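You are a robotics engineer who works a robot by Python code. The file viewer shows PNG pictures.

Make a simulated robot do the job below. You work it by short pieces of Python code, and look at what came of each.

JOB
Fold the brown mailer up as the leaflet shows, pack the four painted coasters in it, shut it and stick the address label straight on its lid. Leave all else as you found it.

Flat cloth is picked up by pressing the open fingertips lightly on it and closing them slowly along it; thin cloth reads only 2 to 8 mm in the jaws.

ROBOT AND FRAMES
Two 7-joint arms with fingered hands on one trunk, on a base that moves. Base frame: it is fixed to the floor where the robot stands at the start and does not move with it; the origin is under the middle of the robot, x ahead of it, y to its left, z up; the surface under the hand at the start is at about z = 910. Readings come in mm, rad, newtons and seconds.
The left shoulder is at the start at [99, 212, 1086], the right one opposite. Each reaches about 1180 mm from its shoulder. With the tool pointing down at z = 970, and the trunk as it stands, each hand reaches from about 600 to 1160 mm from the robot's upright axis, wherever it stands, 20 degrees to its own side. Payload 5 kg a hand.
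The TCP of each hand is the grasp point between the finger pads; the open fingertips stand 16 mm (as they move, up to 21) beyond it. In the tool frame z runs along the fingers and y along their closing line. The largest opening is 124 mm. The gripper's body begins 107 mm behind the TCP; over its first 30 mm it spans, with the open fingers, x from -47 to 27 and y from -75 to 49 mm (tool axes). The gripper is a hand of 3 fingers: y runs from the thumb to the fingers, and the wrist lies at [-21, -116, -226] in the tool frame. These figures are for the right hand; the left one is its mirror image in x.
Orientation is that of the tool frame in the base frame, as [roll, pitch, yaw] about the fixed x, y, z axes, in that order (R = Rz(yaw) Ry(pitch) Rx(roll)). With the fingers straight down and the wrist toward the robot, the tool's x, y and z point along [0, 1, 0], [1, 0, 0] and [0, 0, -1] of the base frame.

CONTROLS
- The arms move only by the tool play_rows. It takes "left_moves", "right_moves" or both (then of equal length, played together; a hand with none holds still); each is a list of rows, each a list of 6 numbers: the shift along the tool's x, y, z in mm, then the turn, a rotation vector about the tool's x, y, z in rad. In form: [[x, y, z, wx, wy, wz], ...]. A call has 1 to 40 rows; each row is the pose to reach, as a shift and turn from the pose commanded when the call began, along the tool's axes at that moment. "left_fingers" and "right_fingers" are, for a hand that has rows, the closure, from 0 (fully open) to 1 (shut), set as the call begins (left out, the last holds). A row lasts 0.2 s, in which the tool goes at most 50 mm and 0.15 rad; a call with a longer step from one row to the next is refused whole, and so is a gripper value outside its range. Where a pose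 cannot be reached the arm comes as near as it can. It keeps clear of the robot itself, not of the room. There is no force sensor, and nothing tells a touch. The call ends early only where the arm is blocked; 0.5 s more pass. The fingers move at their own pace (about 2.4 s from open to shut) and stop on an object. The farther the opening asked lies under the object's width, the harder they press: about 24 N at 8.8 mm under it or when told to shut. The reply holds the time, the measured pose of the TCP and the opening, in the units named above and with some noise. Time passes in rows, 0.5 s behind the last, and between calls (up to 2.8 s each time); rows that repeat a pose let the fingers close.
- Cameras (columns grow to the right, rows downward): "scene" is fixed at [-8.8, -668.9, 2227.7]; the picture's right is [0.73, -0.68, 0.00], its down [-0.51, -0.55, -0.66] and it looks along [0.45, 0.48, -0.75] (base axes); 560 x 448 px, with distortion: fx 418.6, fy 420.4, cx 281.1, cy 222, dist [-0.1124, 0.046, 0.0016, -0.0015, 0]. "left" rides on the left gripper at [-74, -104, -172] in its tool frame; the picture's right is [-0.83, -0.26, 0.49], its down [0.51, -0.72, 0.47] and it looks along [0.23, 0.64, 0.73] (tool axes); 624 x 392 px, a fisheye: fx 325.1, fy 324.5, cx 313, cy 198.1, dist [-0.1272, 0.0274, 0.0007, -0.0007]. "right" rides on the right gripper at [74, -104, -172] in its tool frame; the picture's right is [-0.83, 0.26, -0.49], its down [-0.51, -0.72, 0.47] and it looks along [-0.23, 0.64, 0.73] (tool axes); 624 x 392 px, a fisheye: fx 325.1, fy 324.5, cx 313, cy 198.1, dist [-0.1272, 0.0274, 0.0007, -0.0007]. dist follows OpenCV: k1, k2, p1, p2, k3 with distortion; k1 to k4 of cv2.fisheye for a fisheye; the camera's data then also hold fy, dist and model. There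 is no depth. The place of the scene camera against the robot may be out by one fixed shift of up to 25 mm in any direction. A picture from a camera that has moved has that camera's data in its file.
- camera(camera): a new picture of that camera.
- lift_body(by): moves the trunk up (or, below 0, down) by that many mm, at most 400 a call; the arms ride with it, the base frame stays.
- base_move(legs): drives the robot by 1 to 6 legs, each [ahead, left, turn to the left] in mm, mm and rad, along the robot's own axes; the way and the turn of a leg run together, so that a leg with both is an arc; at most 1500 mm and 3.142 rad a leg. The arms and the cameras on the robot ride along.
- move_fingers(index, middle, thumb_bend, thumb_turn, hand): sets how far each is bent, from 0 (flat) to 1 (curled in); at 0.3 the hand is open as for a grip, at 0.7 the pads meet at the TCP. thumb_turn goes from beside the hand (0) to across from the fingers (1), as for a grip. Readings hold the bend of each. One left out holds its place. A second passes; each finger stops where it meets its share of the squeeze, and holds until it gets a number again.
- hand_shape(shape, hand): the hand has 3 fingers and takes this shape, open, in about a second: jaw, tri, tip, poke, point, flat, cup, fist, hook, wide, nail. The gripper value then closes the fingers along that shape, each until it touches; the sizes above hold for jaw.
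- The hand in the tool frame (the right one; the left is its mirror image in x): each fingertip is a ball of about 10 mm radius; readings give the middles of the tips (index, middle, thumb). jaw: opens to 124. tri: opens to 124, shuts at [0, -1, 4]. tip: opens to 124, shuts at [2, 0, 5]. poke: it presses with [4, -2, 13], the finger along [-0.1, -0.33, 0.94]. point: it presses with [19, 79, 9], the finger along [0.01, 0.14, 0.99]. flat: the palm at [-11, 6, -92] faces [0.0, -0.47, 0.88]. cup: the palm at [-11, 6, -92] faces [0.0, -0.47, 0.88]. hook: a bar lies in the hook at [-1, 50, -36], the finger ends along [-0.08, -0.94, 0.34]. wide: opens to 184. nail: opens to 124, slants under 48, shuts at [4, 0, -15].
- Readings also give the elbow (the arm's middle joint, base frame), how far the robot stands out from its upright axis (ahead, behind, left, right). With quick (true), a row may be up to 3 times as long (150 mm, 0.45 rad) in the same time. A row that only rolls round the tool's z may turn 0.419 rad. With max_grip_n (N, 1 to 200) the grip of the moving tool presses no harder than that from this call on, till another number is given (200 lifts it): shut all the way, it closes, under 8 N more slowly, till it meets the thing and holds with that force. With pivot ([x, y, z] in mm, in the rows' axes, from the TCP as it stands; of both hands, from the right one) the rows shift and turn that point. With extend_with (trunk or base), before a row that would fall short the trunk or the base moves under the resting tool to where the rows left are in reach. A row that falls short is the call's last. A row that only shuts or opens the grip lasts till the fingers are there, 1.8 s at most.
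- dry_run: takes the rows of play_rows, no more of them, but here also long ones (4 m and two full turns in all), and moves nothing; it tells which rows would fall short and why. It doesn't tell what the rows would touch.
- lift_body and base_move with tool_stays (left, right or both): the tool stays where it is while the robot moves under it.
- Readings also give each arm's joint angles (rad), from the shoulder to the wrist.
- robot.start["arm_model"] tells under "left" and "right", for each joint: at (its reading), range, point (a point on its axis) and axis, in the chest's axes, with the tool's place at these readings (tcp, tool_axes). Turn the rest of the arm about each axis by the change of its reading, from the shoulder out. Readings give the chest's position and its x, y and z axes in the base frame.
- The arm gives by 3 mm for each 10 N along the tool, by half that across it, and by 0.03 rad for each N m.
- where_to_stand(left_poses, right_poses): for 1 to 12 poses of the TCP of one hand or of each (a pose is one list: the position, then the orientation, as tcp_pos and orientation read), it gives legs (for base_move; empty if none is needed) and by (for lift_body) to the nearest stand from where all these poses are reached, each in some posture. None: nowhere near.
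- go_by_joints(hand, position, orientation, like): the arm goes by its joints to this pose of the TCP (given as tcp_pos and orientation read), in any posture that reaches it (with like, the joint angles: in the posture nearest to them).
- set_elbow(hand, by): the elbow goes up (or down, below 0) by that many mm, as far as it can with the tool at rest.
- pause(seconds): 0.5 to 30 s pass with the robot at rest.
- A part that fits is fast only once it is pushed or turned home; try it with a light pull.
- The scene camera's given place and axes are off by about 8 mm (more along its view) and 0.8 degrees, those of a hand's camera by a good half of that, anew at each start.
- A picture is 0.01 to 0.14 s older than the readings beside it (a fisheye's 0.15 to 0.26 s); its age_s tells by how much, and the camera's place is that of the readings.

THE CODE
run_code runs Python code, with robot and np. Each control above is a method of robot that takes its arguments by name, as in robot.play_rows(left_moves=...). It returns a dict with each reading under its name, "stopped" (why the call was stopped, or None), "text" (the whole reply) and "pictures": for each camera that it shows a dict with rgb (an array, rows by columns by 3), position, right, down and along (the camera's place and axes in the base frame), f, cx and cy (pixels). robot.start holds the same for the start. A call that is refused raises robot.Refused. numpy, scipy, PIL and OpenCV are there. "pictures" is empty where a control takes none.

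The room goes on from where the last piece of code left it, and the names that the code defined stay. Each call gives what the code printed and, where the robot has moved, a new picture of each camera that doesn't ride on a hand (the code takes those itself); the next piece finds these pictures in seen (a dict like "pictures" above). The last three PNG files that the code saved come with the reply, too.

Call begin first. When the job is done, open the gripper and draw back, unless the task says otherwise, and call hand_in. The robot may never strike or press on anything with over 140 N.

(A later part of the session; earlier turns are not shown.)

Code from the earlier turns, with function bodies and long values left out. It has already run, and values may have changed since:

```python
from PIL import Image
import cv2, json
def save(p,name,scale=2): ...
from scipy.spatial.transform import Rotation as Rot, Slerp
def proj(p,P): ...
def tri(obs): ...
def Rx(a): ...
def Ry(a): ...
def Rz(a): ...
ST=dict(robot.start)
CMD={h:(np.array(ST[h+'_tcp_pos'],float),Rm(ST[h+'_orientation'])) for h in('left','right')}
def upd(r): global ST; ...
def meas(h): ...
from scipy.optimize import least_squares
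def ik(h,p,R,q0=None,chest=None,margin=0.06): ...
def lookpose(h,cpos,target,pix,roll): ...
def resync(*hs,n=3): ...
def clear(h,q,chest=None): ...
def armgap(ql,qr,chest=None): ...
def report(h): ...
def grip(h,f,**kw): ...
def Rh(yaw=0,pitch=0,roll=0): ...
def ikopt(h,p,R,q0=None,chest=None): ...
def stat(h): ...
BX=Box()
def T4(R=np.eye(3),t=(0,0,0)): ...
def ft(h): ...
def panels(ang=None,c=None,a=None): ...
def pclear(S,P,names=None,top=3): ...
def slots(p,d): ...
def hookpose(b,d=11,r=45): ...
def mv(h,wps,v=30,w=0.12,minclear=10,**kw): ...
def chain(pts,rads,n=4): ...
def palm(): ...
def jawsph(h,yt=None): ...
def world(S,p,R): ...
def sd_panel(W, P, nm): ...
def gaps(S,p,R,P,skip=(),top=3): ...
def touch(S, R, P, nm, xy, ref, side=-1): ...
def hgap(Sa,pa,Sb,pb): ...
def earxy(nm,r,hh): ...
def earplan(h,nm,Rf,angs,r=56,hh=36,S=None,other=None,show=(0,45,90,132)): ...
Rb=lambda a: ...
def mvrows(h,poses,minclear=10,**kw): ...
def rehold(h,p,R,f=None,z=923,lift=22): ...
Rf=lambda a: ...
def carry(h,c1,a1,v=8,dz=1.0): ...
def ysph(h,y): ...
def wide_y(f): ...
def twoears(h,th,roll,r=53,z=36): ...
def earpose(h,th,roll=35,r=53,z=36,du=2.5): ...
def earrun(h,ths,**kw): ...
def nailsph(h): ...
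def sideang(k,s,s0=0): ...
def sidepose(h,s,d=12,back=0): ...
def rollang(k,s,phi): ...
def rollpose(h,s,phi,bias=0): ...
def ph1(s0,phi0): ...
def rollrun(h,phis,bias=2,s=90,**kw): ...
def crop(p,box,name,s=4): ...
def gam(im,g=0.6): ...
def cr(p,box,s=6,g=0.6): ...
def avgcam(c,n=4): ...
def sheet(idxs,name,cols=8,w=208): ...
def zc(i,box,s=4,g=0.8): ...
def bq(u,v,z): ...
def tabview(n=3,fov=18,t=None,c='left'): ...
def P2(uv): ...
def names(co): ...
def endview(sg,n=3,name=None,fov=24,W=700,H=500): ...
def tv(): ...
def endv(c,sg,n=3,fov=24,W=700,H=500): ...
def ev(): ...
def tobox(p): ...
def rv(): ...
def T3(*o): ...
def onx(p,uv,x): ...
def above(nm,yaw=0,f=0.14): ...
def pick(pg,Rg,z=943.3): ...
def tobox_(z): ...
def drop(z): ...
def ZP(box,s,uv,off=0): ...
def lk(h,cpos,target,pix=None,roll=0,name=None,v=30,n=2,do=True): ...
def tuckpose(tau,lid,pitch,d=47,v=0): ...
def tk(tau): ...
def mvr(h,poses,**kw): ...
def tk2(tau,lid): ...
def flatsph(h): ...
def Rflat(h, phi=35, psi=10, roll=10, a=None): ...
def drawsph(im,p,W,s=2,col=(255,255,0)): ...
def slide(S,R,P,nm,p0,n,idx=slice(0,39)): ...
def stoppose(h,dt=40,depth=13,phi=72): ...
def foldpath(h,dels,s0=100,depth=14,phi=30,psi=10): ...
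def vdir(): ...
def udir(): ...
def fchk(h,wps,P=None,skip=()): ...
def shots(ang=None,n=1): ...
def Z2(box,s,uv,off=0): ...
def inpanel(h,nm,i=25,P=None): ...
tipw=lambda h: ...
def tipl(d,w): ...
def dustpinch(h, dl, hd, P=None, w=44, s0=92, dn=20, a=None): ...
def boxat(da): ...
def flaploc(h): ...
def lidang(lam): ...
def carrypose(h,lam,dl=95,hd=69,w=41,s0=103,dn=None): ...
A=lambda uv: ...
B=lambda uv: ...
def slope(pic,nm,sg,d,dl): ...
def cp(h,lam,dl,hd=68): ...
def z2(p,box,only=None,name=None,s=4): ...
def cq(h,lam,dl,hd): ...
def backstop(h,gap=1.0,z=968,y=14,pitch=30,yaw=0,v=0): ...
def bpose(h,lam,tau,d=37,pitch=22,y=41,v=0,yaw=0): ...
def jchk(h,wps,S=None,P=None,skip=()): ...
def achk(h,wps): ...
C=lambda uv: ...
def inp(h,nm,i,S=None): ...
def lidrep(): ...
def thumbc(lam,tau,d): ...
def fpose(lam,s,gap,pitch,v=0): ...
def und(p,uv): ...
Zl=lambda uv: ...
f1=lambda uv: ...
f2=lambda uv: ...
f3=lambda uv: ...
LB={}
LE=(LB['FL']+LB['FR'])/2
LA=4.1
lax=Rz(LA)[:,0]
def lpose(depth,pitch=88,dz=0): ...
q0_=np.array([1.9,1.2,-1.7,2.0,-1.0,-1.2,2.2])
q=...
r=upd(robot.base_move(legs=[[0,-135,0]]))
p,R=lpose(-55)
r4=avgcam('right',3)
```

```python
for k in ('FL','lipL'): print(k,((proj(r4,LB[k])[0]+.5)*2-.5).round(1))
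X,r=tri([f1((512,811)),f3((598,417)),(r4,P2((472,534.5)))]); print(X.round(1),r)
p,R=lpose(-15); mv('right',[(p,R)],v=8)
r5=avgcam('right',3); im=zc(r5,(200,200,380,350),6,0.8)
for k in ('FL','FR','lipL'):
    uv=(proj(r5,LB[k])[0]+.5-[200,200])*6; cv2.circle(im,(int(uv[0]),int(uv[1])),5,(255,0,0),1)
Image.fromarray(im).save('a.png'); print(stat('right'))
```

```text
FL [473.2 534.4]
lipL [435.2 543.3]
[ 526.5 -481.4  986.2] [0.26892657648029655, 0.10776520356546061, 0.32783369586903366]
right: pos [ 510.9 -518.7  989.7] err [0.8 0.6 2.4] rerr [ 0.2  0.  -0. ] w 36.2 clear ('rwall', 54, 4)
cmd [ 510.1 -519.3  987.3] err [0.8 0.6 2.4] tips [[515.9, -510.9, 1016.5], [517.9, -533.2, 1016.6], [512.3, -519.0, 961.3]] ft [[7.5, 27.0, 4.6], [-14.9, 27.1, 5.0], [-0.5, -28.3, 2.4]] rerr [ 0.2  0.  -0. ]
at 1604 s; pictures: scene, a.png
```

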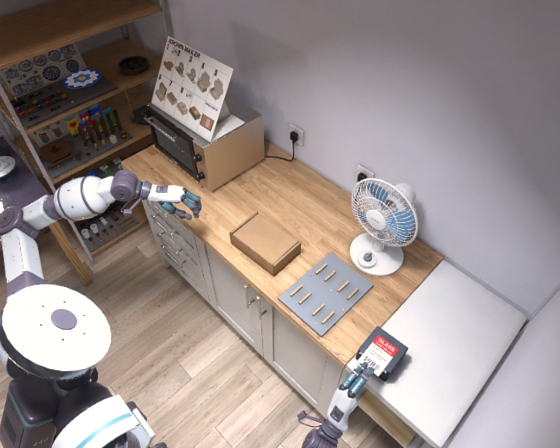

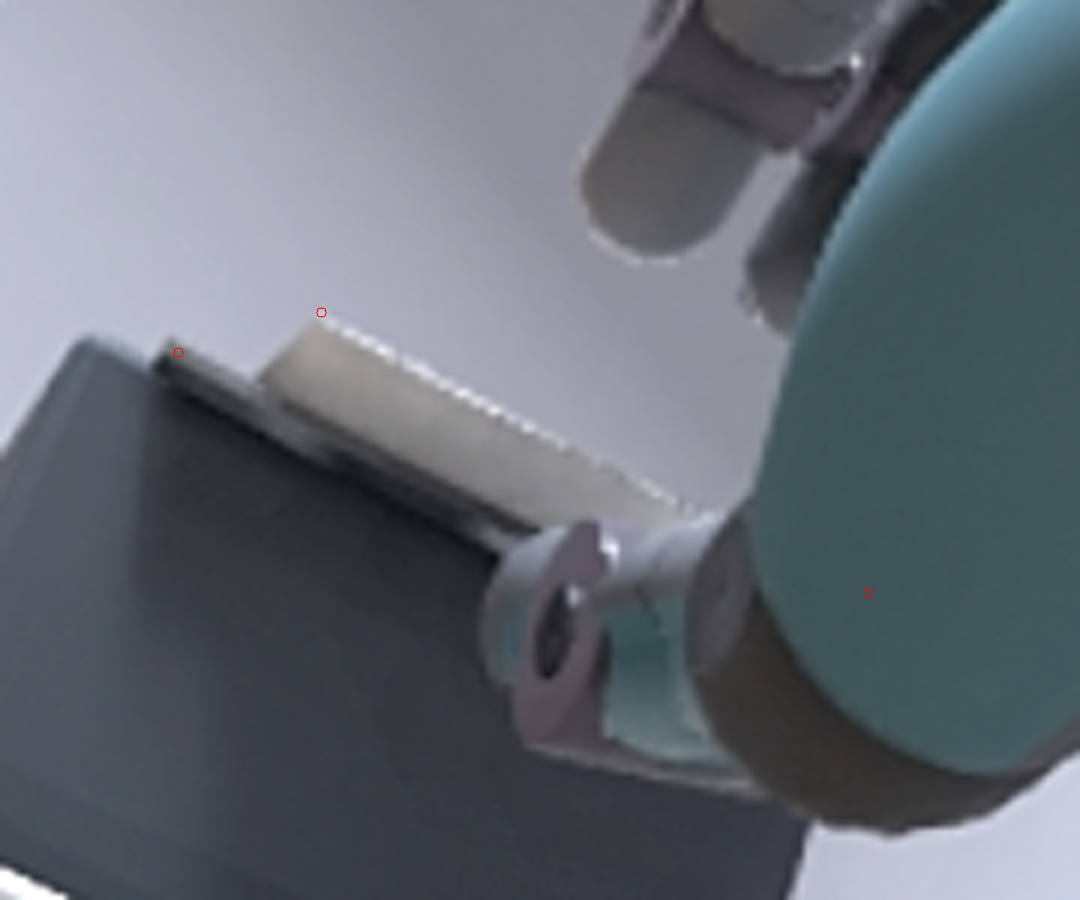

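```python
p,R=lpose(9.5,dz=-1.2); mv('right',[(p,R)],v=4); print(stat('right'))
grip('right',1.0,max_grip_n=12); print(stat('right'))
r6=avgcam('right',2); s0=avgcam('scene',3)
far=LE+lax*113; axv=Rz(LA)[:,1]
def peel(th):
    Q=Rot.from_rotvec(axv*np.radians(th)).as_matrix(); return far+Q@(p-far)+[0,0,0.15*th],Q@R
print((peel(10)[0]-p).round(1),peel(10)[1][:,2].round(2))
mvr('right',[peel(t) for t in np.arange(1,12.1,1)])
r7=avgcam('right',2); s1=avgcam('scene',3); print(ST['right_gripper_width'],ST['right_fingertips'])
Image.fromarray(np.hstack([zc(x,(170,190,350,370),3,0.8) for x in (r6,r7)])).save('a.png')
Image.fromarray(np.hstack([zc(x,(335,320,415,400),7,0.9) for x in (s0,s1)])).save('b.png')
```

```text
right: pos [ 534.9 -516.2  987.8] err [0.3 1.4 1.7] rerr [ 0.2  0.1 -0. ] w 36.2 clear ('rwall', 58, 4)
cmd [ 534.6 -517.6  986.1] err [0.3 1.4 1.7] tips [[540.0, -508.4, 1014.6], [542.0, -530.7, 1014.7], [536.3, -516.5, 959.4]] ft [[7.5, 27.0, 4.6], [-14.9, 27.1, 5.0], [-0.5, -28.3, 2.4]] rerr [ 0.2  0.1 -0. ]
right grip 1.0 [0.71, 0.7, 0.7, 1.0] [[9.0, 6.4, 4.7], [-14.4, 7.7, 4.5], [0.2, -8.8, 3.1]] 0.3
cmd [ 534.6 -517.6  986.1] err [0.3 1.4 1.6] tips [[539.2, -506.9, 993.9], [540.7, -530.2, 995.2], [537.6, -515.8, 978.8]] ft [[9.0, 6.4, 4.7], [-14.4, 7.7, 4.5], [0.2, -8.8, 3.1]] rerr [0.2 0.1 0.2]
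[ 1.5  0.1 20.3] [ 0.98  0.07 -0.21]
right: pos [ 537.5 -517.  1011. ] err [0.7 0.4 0.6] rerr [-0.2  0.  -0.3] w 0.3 clear ('rwall', 51, 4)
0.3 [[8.5, 6.1, 4.8], [-15.9, 7.1, 4.2], [0.0, -9.5, 2.7]]
at 1611 s; pictures: scene, a.png, b.png
```

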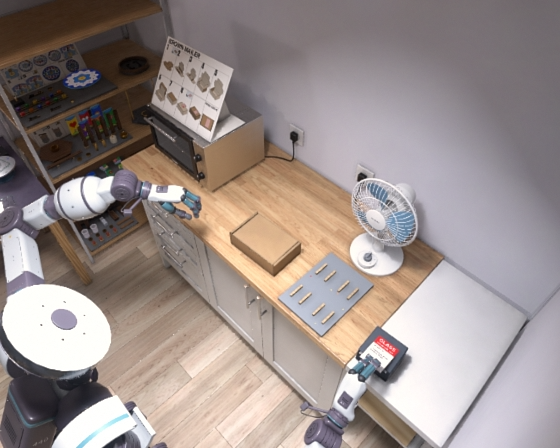

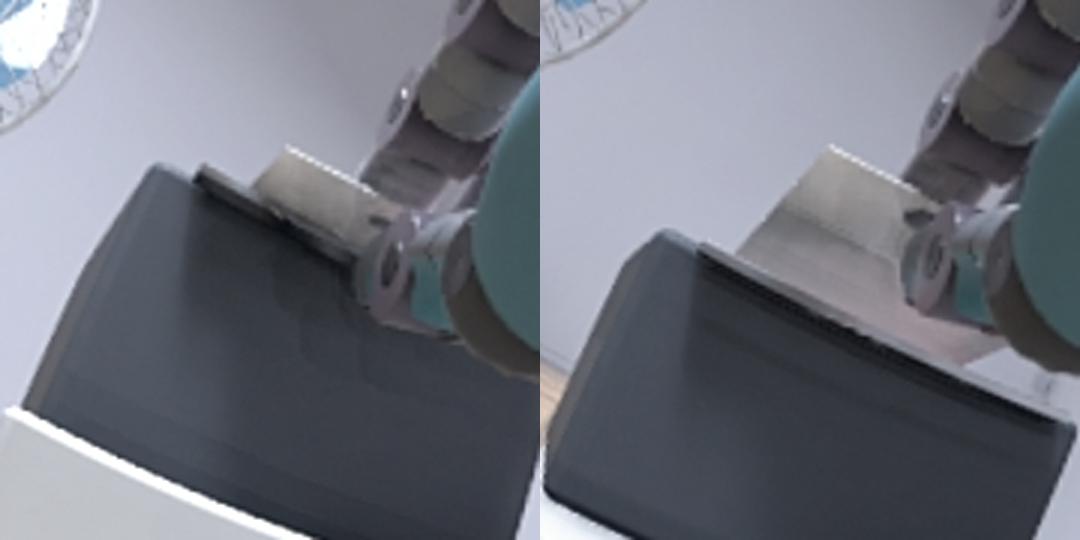

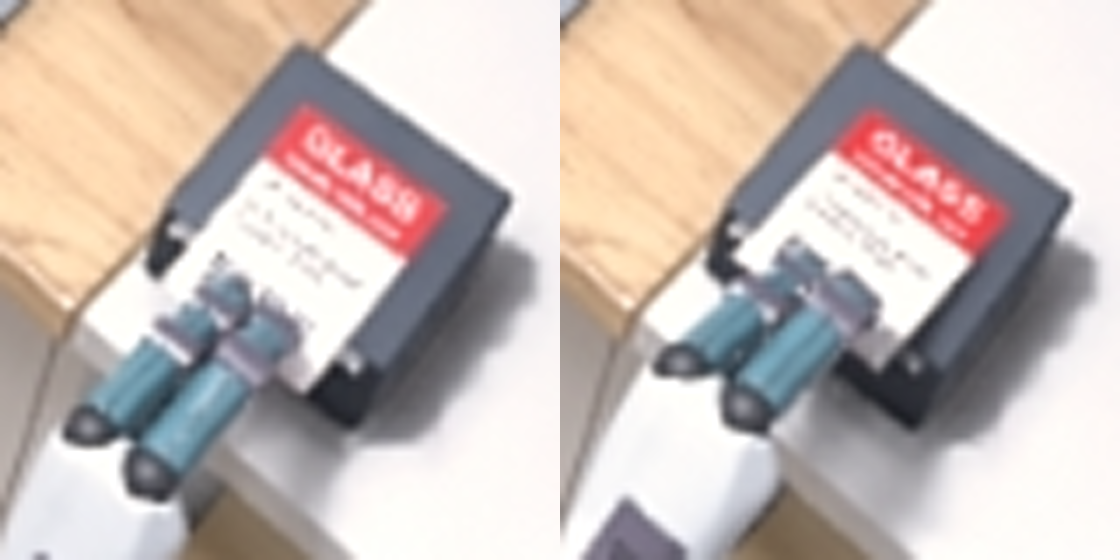

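```python
p1,R1=CMD['right']
mv('right',[(p1+[-3,0,25],R1),(p1+[-15,15,75],Rh(LA,82))],v=5,w=0.04)
r8=avgcam('right',3); s2=avgcam('scene',3); save(r8,'a.png'); Image.fromarray(zc(s2,(325,310,415,400),8,0.9)).save('b.png'); print(stat('right'))
```

```text
right: pos [ 522.6 -501.6 1087.4] err [0.8 0.8 2. ] rerr [0.1 0.  0.3] w 0.3 clear ('rwall', 49, 4)
cmd [ 521.8 -502.4 1085.4] err [0.8 0.8 2. ] tips [[527.5, -492.7, 1092.8], [529.0, -517.1, 1093.8], [523.9, -501.5, 1077.6]] ft [[8.5, 6.1, 4.8], [-15.9, 7.1, 4.2], [0.0, -9.5, 2.7]] rerr [0.1 0.  0.3]
at 1614 s; pictures: scene, a.png, b.png
```

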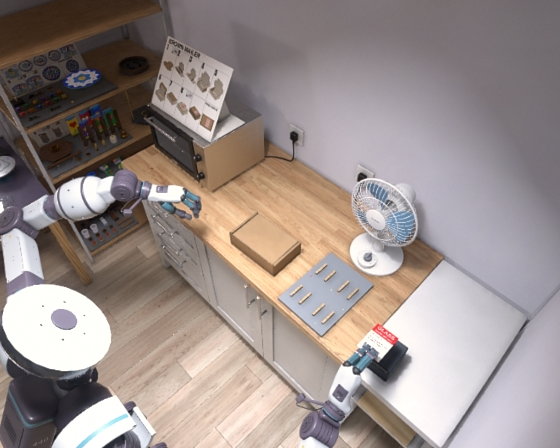

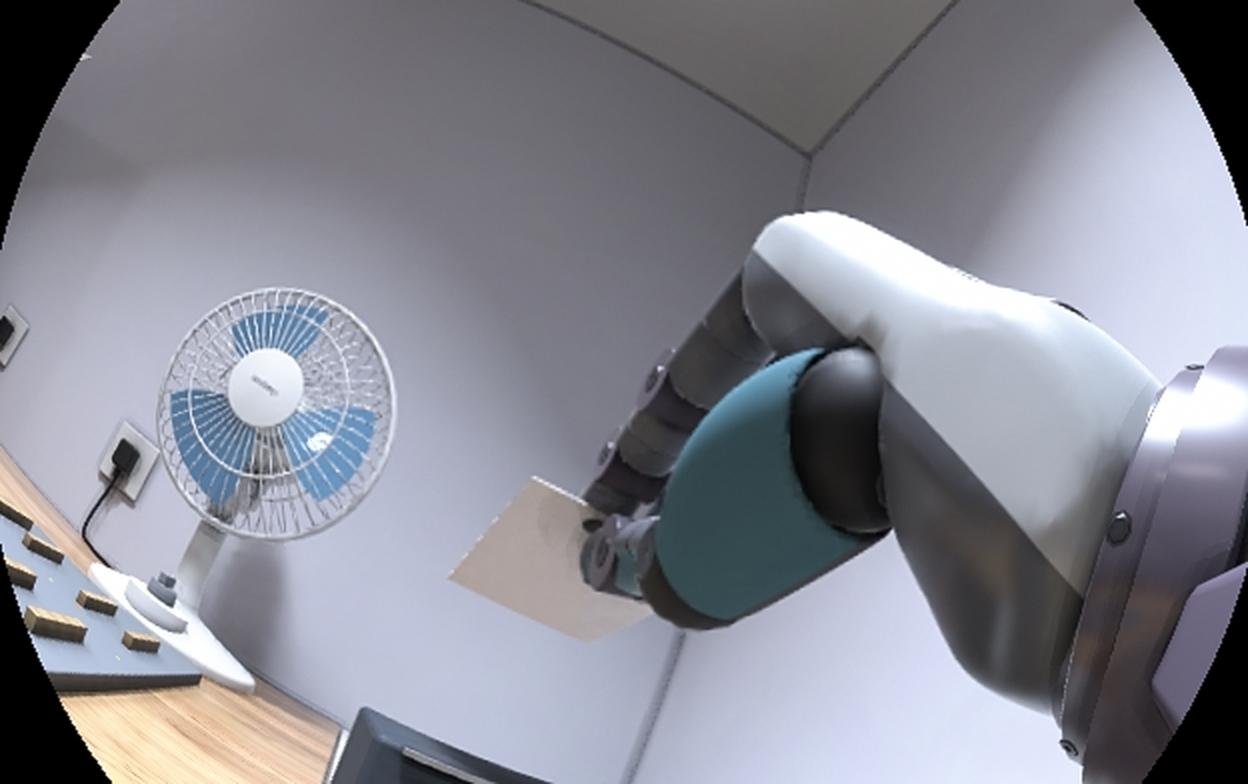

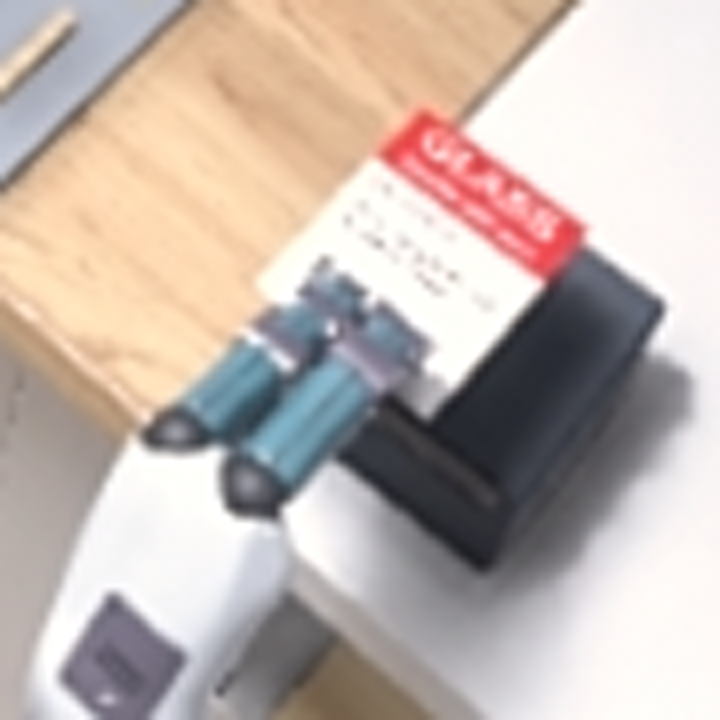

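```python
wr=[(np.array([520,-250,1085.]),Rh(4,82)),(np.array([560,-60,1075.]),Rh(4,82)),(np.array([600,58,1065.]),Rh(4,80))]
print(achk('right',wr))
mv('left',[(np.array([470,330,1130.]),Rh(-40,30))],v=25,quiet=True)
print(achk('right',wr)); mv('right',wr,v=15,w=0.06); print(ST['right_joint angles'],ST['right_elbow'])
for cp_,px in [((560,260,1230),(440,200)),((600,240,1260),(460,200)),((520,300,1150),(450,200))]:
    P_,R_=lookpose('left',np.array(cp_,float),(650,65,1000),px,0); q,e=ik('left',P_,R_); print(P_.round(),round(e,1),clear('left',q),armgap(q,np.array(ST['right_joint angles'])),hgap(jawsph('left'),(P_,R_),jawsph('right'),meas('right')))
```

```text
221
288
right: pos [ 599.4   59.3 1064.7] err [-0.6  1.3 -0.3] rerr [ 0.1  0.3 -0.1] w 0.3 clear ('counter', 99, 12)
[2.189, 0.422, -1.848, 1.943, -0.572, -1.59, 1.852] [305.8, -403.4, 1106.7]
[ 652.  215. 1042.] 0.0 ('oven', 93, 11) 220 126
[ 679.  220. 1061.] 0.0 ('leaflet', 93, 11) 239 140
[650. 221. 999.] 0.0 ('oven', 78, 11) 208 142
at 1624 s; pictures: scene
```

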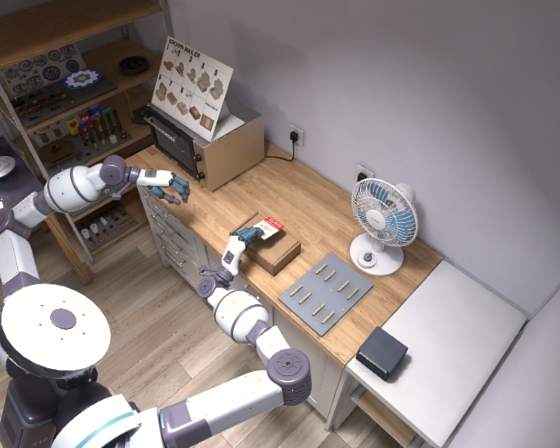

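```python
mv('right',[(np.array([600,58,1035.]),Rh(4,80))],v=8)
l1=lk('left',(580,230,1250),(655,70,990),pix=(450,200),v=20,n=3); mR=meas('right'); save(l1,'a.png')
l2=lk('left',(640,330,1170),(655,70,990),pix=(470,200),v=20,n=3,do=False)
l2=lk('left',(500,290,1170),(655,70,990),pix=(460,200),v=20,n=3); save(l2,'b.png')
r9=avgcam('right',3); save(r9,'c.png'); s3=avgcam('scene',4); print(mR[0],meas('right')[0])
```

```text
right: pos [ 598.9   59.2 1036.9] err [-1.1  1.2  1.9] rerr [0.2 0.2 0. ] w 0.3 clear ('counter', 78, 12)
look left [ 660.  219. 1051.] z [-0.2  -0.29 -0.94] ik 0.0 [ 2.25  0.81 -1.33  1.31  1.7  -1.27  0.34] ('leaflet', 115, 11) [(56, 'rL', 25), (56, 'sL', 25), (59, 'dustL', 12)]
look left [ 728.  229. 1003.] z [-0.21 -0.5  -0.84] ik 0.0 [ 2.02  0.61 -0.98  0.81  1.96 -1.34 -0.39] ('oven', -12, 11) [(20, 'back', 12), (20, 'sL', 12), (21, 'eBL', 12)]
look left [ 635.  242. 1010.] z [ 0.1  -0.54 -0.84] ik 0.0 [ 1.95  1.06 -1.13  1.62  1.63 -0.82  0.44] ('oven', 111, 11) [(36, 'rL', 12), (36, 'sL', 12), (41, 'iL', 12)]
[ 597.6   59.8 1036.1] [ 598.7   58.9 1034.8]
at 1630 s; pictures: scene, a.png, b.png, c.png
```

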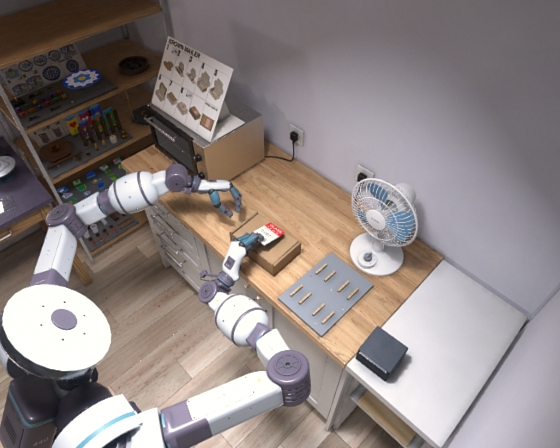

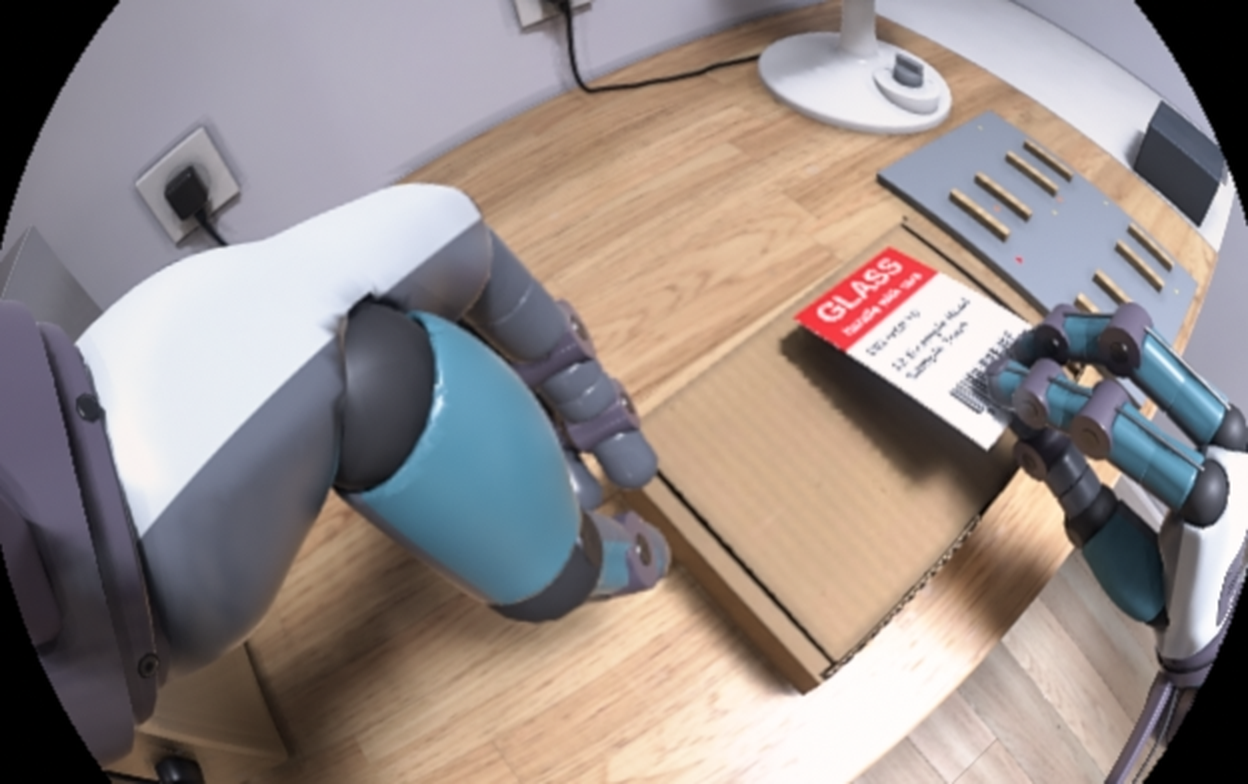

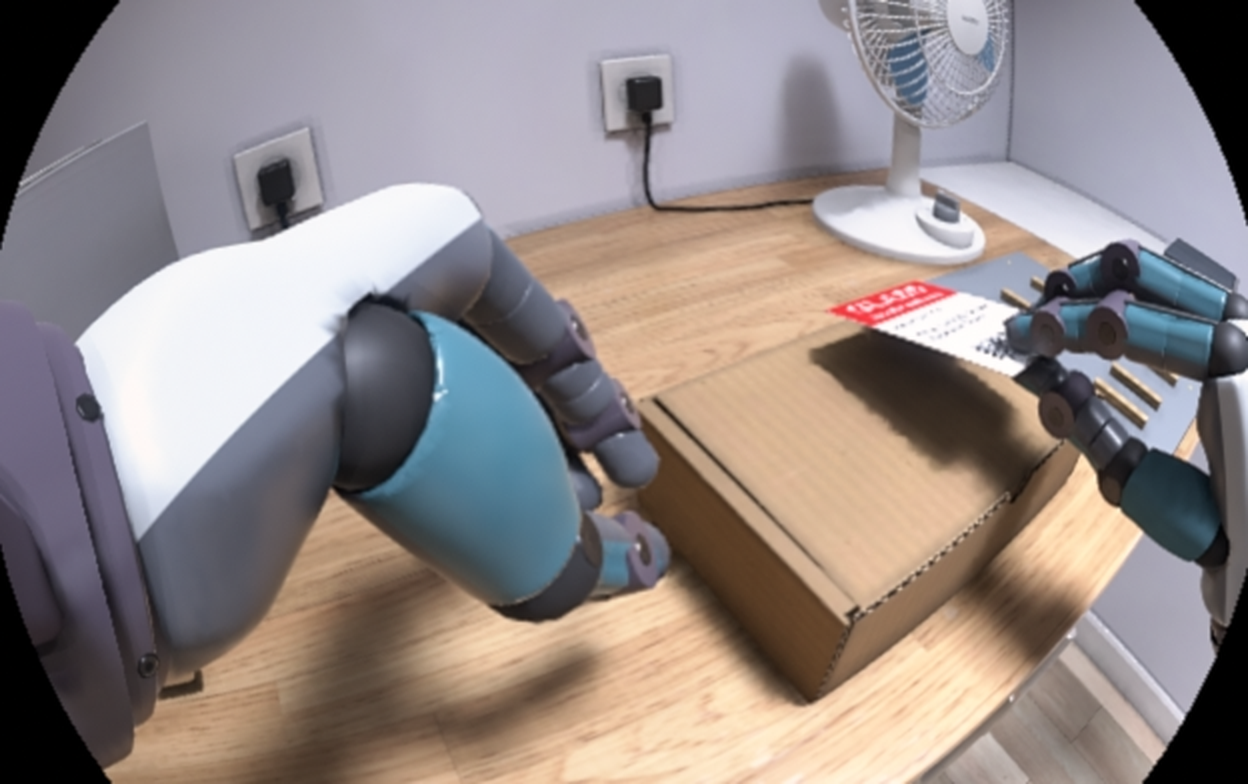

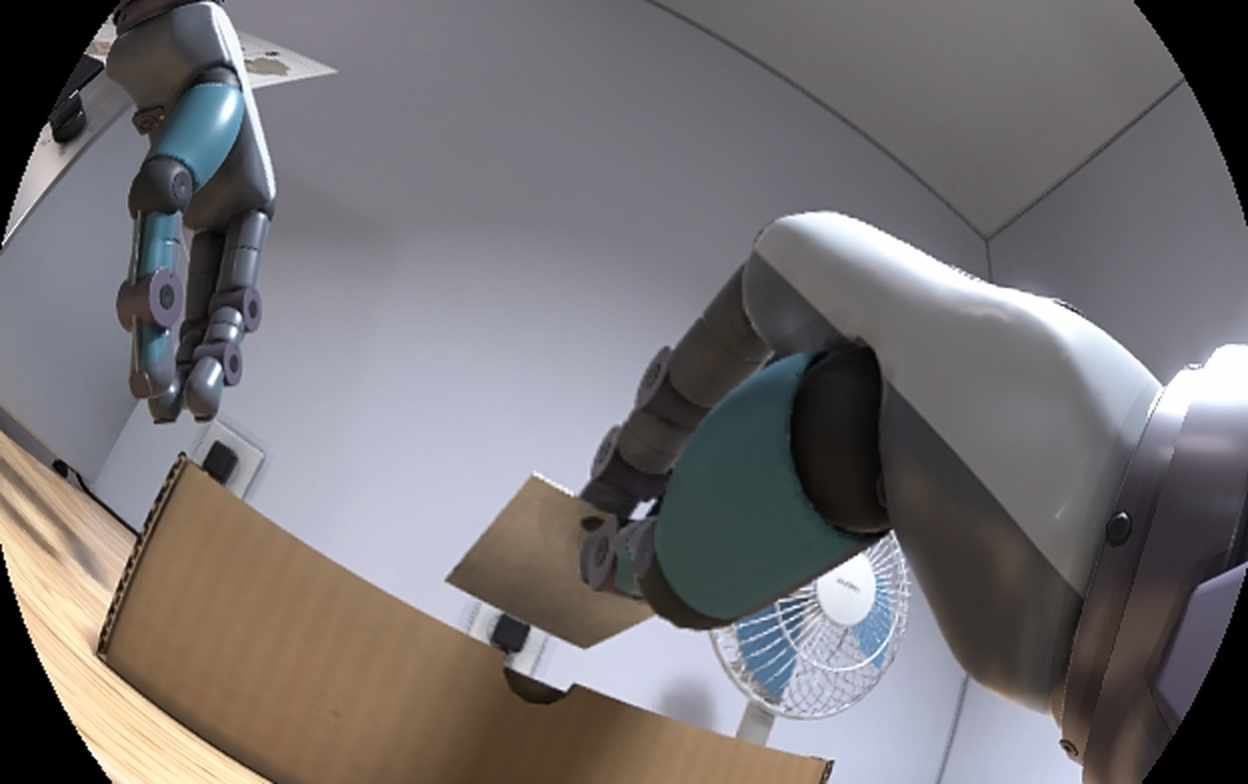

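```python
Image.fromarray(zc(l1,(310,95,570,355),4,0.85)).save('a.png'); Image.fromarray(zc(l2,(305,125,565,360),4,0.85)).save('b.png'); Image.fromarray(zc(s3,(222,205,312,285),11,0.85)).save('c.png')
```

```text
at 1630 s; pictures: a.png, b.png, c.png
```

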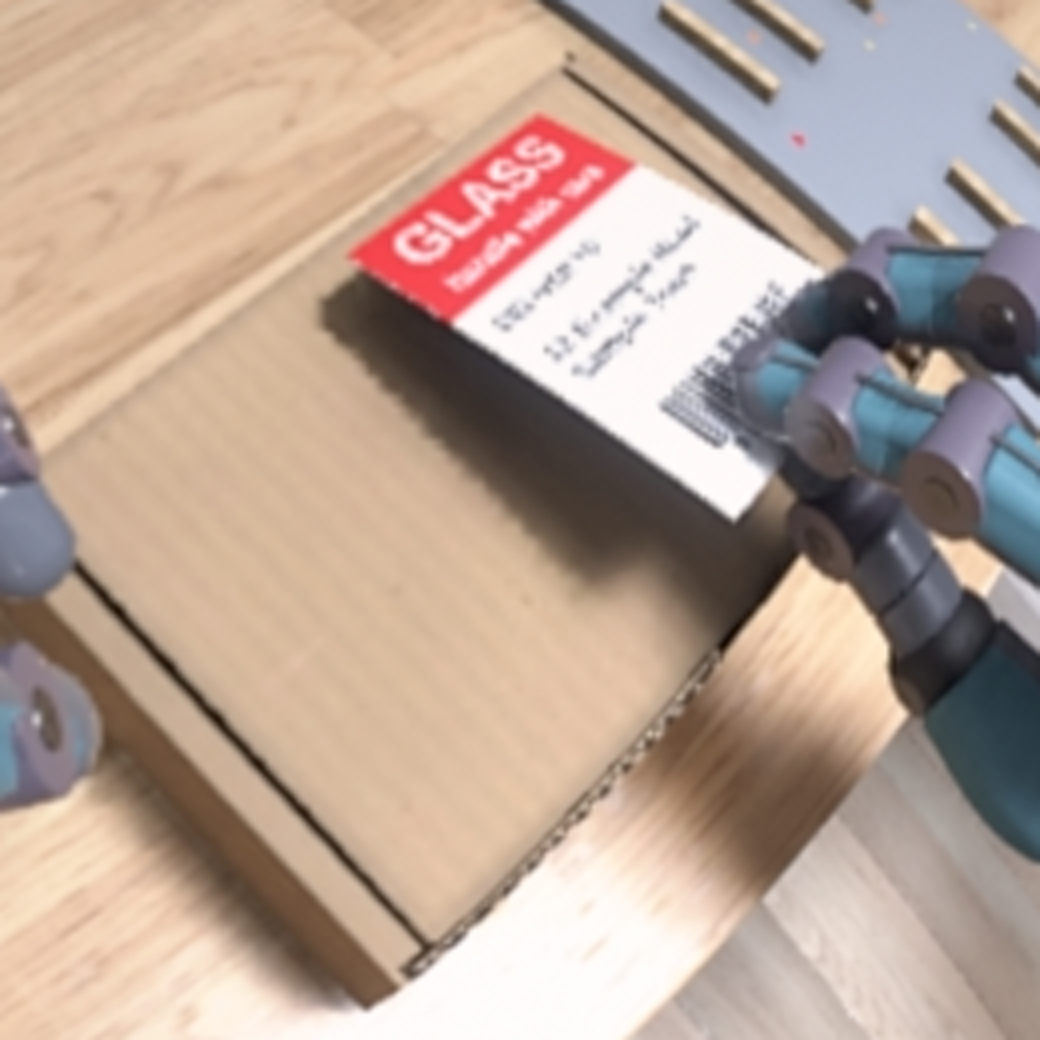

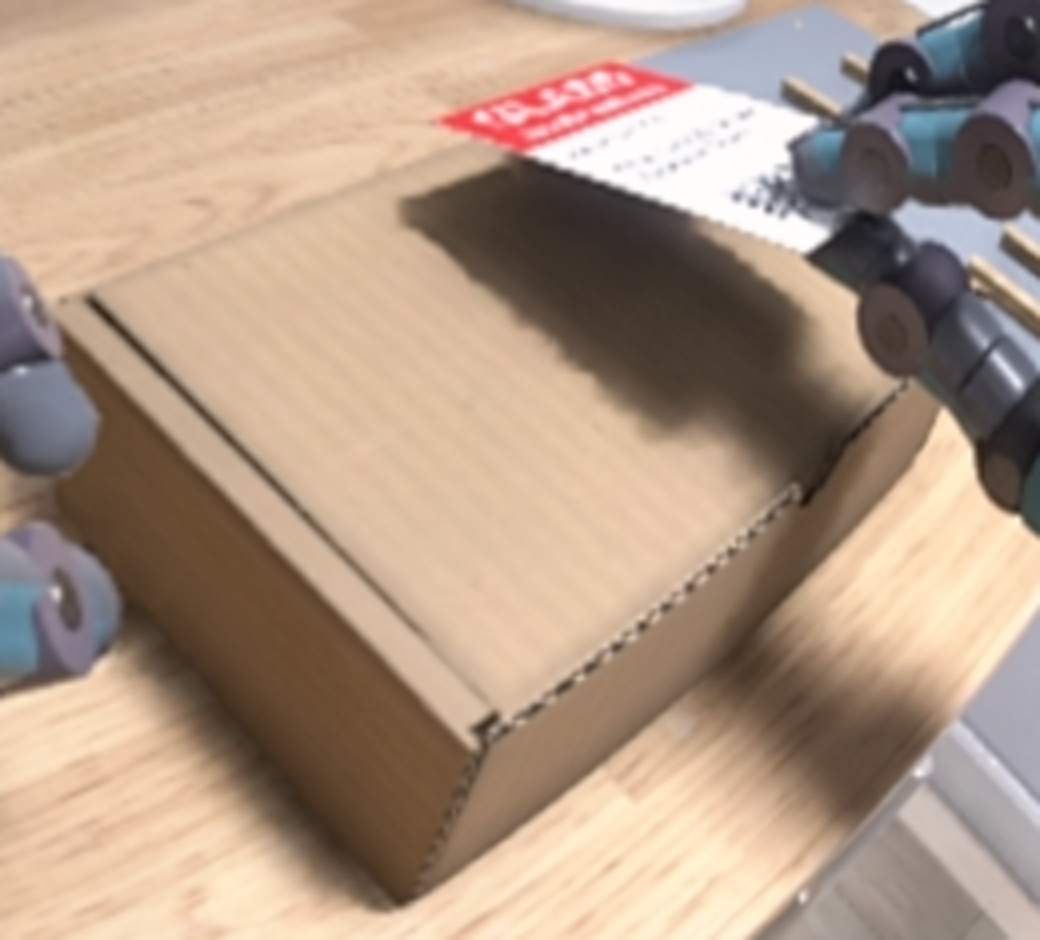

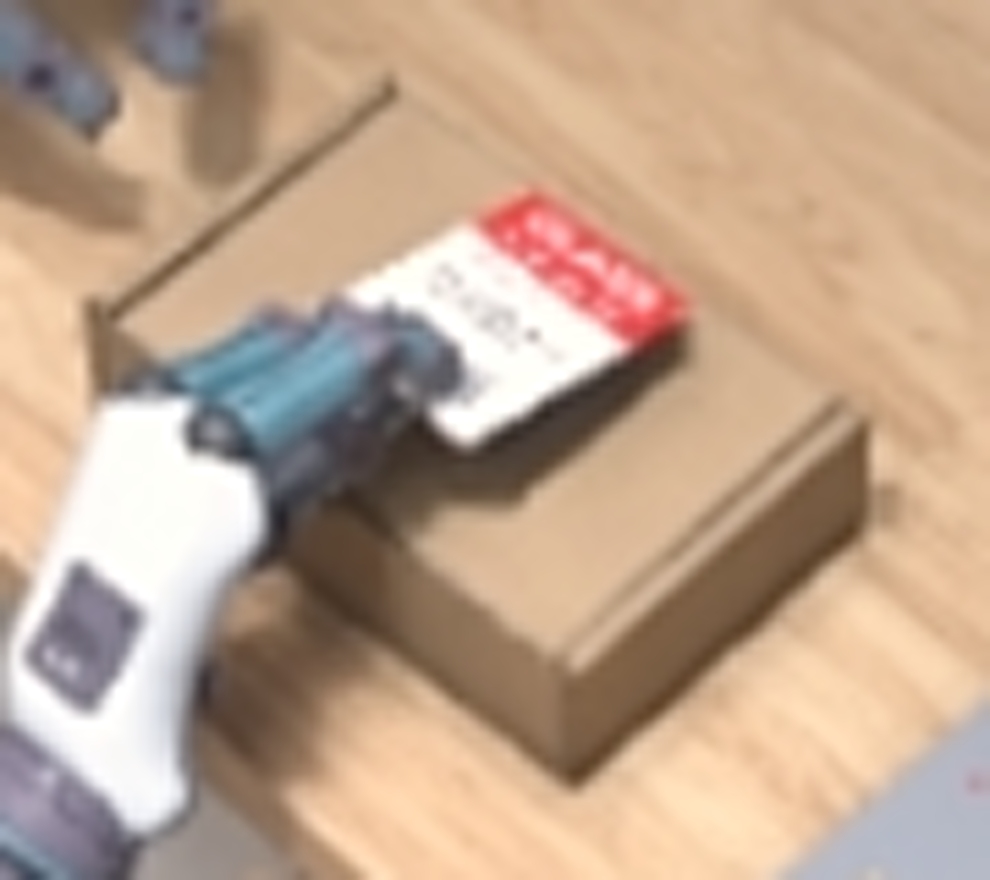

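```python
g1=lambda uv:(l1,ZP((310,95),4,uv)); g2=lambda uv:(l2,ZP((305,125),4,uv)); g3=lambda uv:(s3,ZP((222,205),11,uv)); g4=lambda uv:(r9,P2(uv))
def fitbox(o,v0=(652,80,3.6)):
    def f(v): return np.concatenate([proj(p,np.r_[v[:2],0]+Rz(v[2])@np.array(X,float))[0]-uv for X,(p,uv) in o])
    s=least_squares(f,v0,loss='soft_l1',f_scale=1.5); print('box',s.x.round(1),s.fun.round(1)); return s.x
LW,LH=75.8,113.3
LP={'FL':(LH/2,LW/2,0),'FR':(LH/2,-LW/2,0),'NL':(-LH/2,LW/2,0),'NR':(-LH/2,-LW/2,0),'rL':(LH/2-33.9,LW/2,0),'rR':(LH/2-33.9,-LW/2,0)}
def labT(v): return T4(Rz(v[3])@Ry(v[4])@Rx(v[5]),v[:3])
def fitlab(o,v0=(650,60,1025,4,12,0),w=None):
    v0=np.array(v0,float)
    def f(v): T=labT(v); return np.concatenate([proj(p,(T@np.r_[LP[k],1])[:3])[0]-uv for k,(p,uv) in o]+[(v-v0)*(0.002 if w is None else np.array(w))])
    s=least_squares(f,v0,loss='soft_l1',f_scale=1.5); print('label',s.x.round(1),s.fun[:-6].round(1)); return s.x
bl=[((72,-105.5,980),g1((567,68))),((-71,105.5,980),g1((428,950))),((-73.5,112,978.5),g1((412,972))),((-73.5,11,978.5),g1((720,652))),
((72,105.5,980),g2((92,297))),((-71,105.5,980),g2((497,715))),((-73.5,112,978.5),g2((485,742))),((-75,115,910),g2((408,903))),((-73.5,11,978.5),g2((797,487))),((-73.5,-11,978.5),g2((850,436)))]
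br=[((-75,112,978.5),g4((184,455))),((-75,-112,978.5),g4((831,761))),((-75,11,978.5),g4((504,654))),((-75,-11,978.5),g4((574,685))),((-75.5,112,911),g4((103,655)))]
bs=[((72,105.5,980),g3((392,88))),((-71,105.5,980),g3((110,315))),((72,-105.5,980),g3((843,402))),((-75,-115,910),g3((572,785))),((75,-115,910),g3((868,530))),((-71,-105.5,980),g3((565,652)))]
vbL=fitbox(bl); vbR=fitbox(br); vbS=fitbox(bs)
ol=[('FL',g1((347,255))),('FR',g1((540,114))),('NL',g1((736,521))),('rL',g1((447,320))),('rR',g1((637,165))),('FL',g2((438,120))),('FR',g2((612,60))),('NL',g2((806,254))),('rL',g2((525,153))),('rR',g2((693,85)))]
orr=[('NL',g4((533,474))),('FL',g4((446,579))),('FR',g4((587,648)))]; os_=[('FL',g3((530,190))),('FR',g3((695,303))),('NR',g3((465,445))),('rL',g3((470,222))),('rR',g3((632,342)))]
vL=fitlab(ol); vR=fitlab(orr); vA=fitlab(ol+orr); vS=fitlab(os_,vA,[0.002,0.002,1,0.002,1,1])
for vb,v in((vbL,vL),(vbR,vR),(vbS,vS)): print((Rz(-vb[2])@(v[:3]-np.r_[vb[:2],0])).round(1),round(v[3]-vb[2],1))
```

```text
box [649.3  77.    3.7] [ 0.4  0.5  2.5 -4.4  2.2 -2.4  0.6 -0.7 -1.9 -0.8  1.2 -0.5 -0.8  0.8 -2.5  5.3 -0.8  3.  -2.9  5.4]
box [649.4  74.7   2.5] [-0.1  2.5  0.1  2.7 -1.7  0.4 -0.1  0.8 -3.5  2.5]
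box [652.7  77.8   4.8] [ 0.5  0.4  0.4  0.1 -0.1 -0.6  0.3  0.7 -0.8 -0.1 -0.3 -0.4]
label [ 646.4   61.4 1024.7    3.3   13.5    0.6] [-0.2 -0.3  0.3 -1.   0.9 -0.1  1.8  0.6  1.4 -0.6 -4.2  0.1 -1.4  0.7 -0.8  0.  -1.1 -0.1  1.2  0.7]
label [ 650.3   56.8 1023.7    2.3   13.     0.3] [-0. -0. -0. -0.  0. -0.]
label [ 647.8   58.4 1022.5    3.2   13.1    0.2] [ 1.  -1.4  0.8 -1.9  0.9 -1.7  2.8 -0.6  1.7 -1.5 -3.   0.6 -0.8  0.9 -1.   1.2 -0.1  0.6  1.6  1.1 -0.5 -0.3 -2.6 -0.5 -2.1 -0. ]
label [ 649.8   59.8 1022.5    3.7   13.     0.2] [ 0.3 -0.2 -0.   0.   0.2 -0.3 -0.2  0.3 -0.3  0.1]
[  -3.9  -15.4 1024.7] -0.4
[   0.1  -18.  1023.7] -0.3
[  -4.4  -17.8 1022.5] -1.1
at 1630 s; pictures: none, as the robot has not moved
```

```python
BX.c=np.array([650.3,76.3]); BX.a=3.7; BX.ang.update(back=89.5,lid=90.5,tuck=90,front=90.3)
ZL=978.7
vlab=np.r_[bq(-2.7,-17.3,1023.3),BX.a-0.6,13.2,0.3]; Tl=labT(vlab); TH=T4(CMD['right'][1],CMD['right'][0]); HL=np.linalg.inv(Tl)@TH
def laypose(incl,h,du=0,dv=0,da=0):
    R=Rz(BX.a+da)@Ry(incl); c=bq(57.2+du,-19.3+dv,ZL+h)-R@np.array([LH/2,0,0]); T=T4(R,c)@HL; return T[:3,3],T[:3,:3]
P=panels()
for inc in (14,16,18,20):
    p,R=laypose(inc,0); q,e=ik('right',p,R); print(inc,p.round(1),round(e,1),clear('right',q),gaps(jawsph('right'),p,R,P),gaps(ysph('right',15),p-udir()*15,R,P))
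SL=ysph('left',25)
def pinpose(h,du=-6.5,inc=18):
    R=Rh(BX.a-90,0); d=R@(SL[12,:3]-SL[38,:3]); yaw=np.degrees(np.arctan2(d@udir(),-d@vdir())); pit=np.degrees(np.arcsin(-d[2]/np.linalg.norm(d)))
    R=Rh(BX.a-90-yaw,pit); m=(SL[12,:3]+SL[38,:3])/2
    return bq(57.2+du+10.5*np.sin(np.radians(inc)),-19.3,ZL-du*np.tan(np.radians(inc))+10.5+h)-R@m,R
pl,Rl=pinpose(0); print(pl.round(1),[tobox(x).round(1) for x in world(SL,pl,Rl)[[12,25,38],:3]])
q,e=ik('left',pl,Rl); qr,_=ik('right',*laypose(18,0)); print(round(e,1),q.round(2),clear('left',q),armgap(q,qr),hgap(SL,(pl,Rl),jawsph('right'),laypose(18,0)))
```

```text
14 [ 605.2   55.8 1004.8] 0.0 ('counter', 56, 15) [(-4, 'front', 33), (-2, 'lid', 33), (-2, 'tuck', 33)] [(-5, 'front', 35), (-4, 'lid', 36), (-4, 'tuck', 36)]
16 [ 606.2   55.9 1008.4] 0.0 ('counter', 63, 15) [(0, 'front', 33), (2, 'lid', 33), (2, 'tuck', 33)] [(-1, 'front', 35), (-1, 'lid', 36), (-1, 'tuck', 36)]
18 [ 607.3   56.  1011.9] 0.0 ('counter', 70, 12) [(5, 'front', 33), (6, 'lid', 33), (6, 'tuck', 33)] [(3, 'front', 35), (3, 'lid', 36), (3, 'tuck', 36)]
20 [ 608.5   56.  1015.5] 0.0 ('counter', 77, 12) [(10, 'front', 33), (10, 'lid', 33), (10, 'tuck', 33)] [(7, 'front', 35), (7, 'lid', 36), (7, 'tuck', 36)]
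[709.9  61.  994.7] [array([ 54. , -45.5, 991.3]), array([ 77.9, -41.3, 991.7]), array([ 53.9,   6.9, 991.3])]
0.0 [ 2.13  0.43 -1.17  0.96  1.82 -1.38 -0.83] ('counter', 166, 15) 154 70
at 1630 s; pictures: none, as the robot has not moved
```

```python
INC=19.5
mv('right',[laypose(INC,15),laypose(INC,4)],v=4,w=0.03)
l3=avgcam('left',3); r10=avgcam('right',3); s4=avgcam('scene',4)
pl,Rl=pinpose(30,inc=INC); wl=[(np.array([680,190,1050.]),Rh(-65,10)),(pl+[5,40,12],Rh(-85,3)),(pl,Rl)]
print(jchk('left',wl,SL),achk('left',wl)); mv('left',wl,v=15,f=0.745)
l4=avgcam('left',3); save(l4,'a.png')
def tv(p,z,name,s=4,u0=-100,u1=100,v0=-135,v1=135):
    us=np.arange(u1,u0,-1/s); vs=np.arange(v1,v0,-1/s); V,U=np.meshgrid(vs,us)
    Pw=np.c_[BX.c+np.c_[U.ravel(),V.ravel()]@Rz(BX.a)[:2,:2].T,np.full(U.size,z)]; uv=proj(p,Pw).reshape(U.shape+(2,)).astype(np.float32)
    im=cv2.remap(p['rgb'],uv[...,0],uv[...,1],cv2.INTER_CUBIC); px=lambda u,v:(int((v1-v)*s),int((u1-u)*s))
    for (ua,va,ub,vb),col in(((73,105.5,-71.5,-105.5),(0,255,0)),((57.2,-19.3+LW/2,57.2-LH,-19.3-LW/2),(0,0,255))):
        for u in(ua,ub):
            for v in(va,vb): cv2.drawMarker(im,px(u,v),col,cv2.MARKER_CROSS,24,1)
    Image.fromarray(im).save(name); return im
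tv(l4,ZL+2,'b.png'); tv(l3,ZL+2,'c.png'); print(ST['left_fingertips'])
```

```text
right: pos [ 608.1   58.1 1019.7] err [-0.1  2.1  1.1] rerr [ 0.1 -0.1 -0. ] w 0.3 clear ('counter', 79, 12)
(31, 'lid', 12) 158
left: pos [ 713.4   59.2 1026.5] err [ 3.3 -1.8  1.6] rerr [0.2 0.1 0. ] w 31.6 clear ('oven', 177, 9)
[[-7.7, 25.9, 5.0], [14.9, 25.1, 5.2], [0.9, -27.2, 3.0]]
at 1636 s; pictures: scene, a.png, b.png, c.png
```

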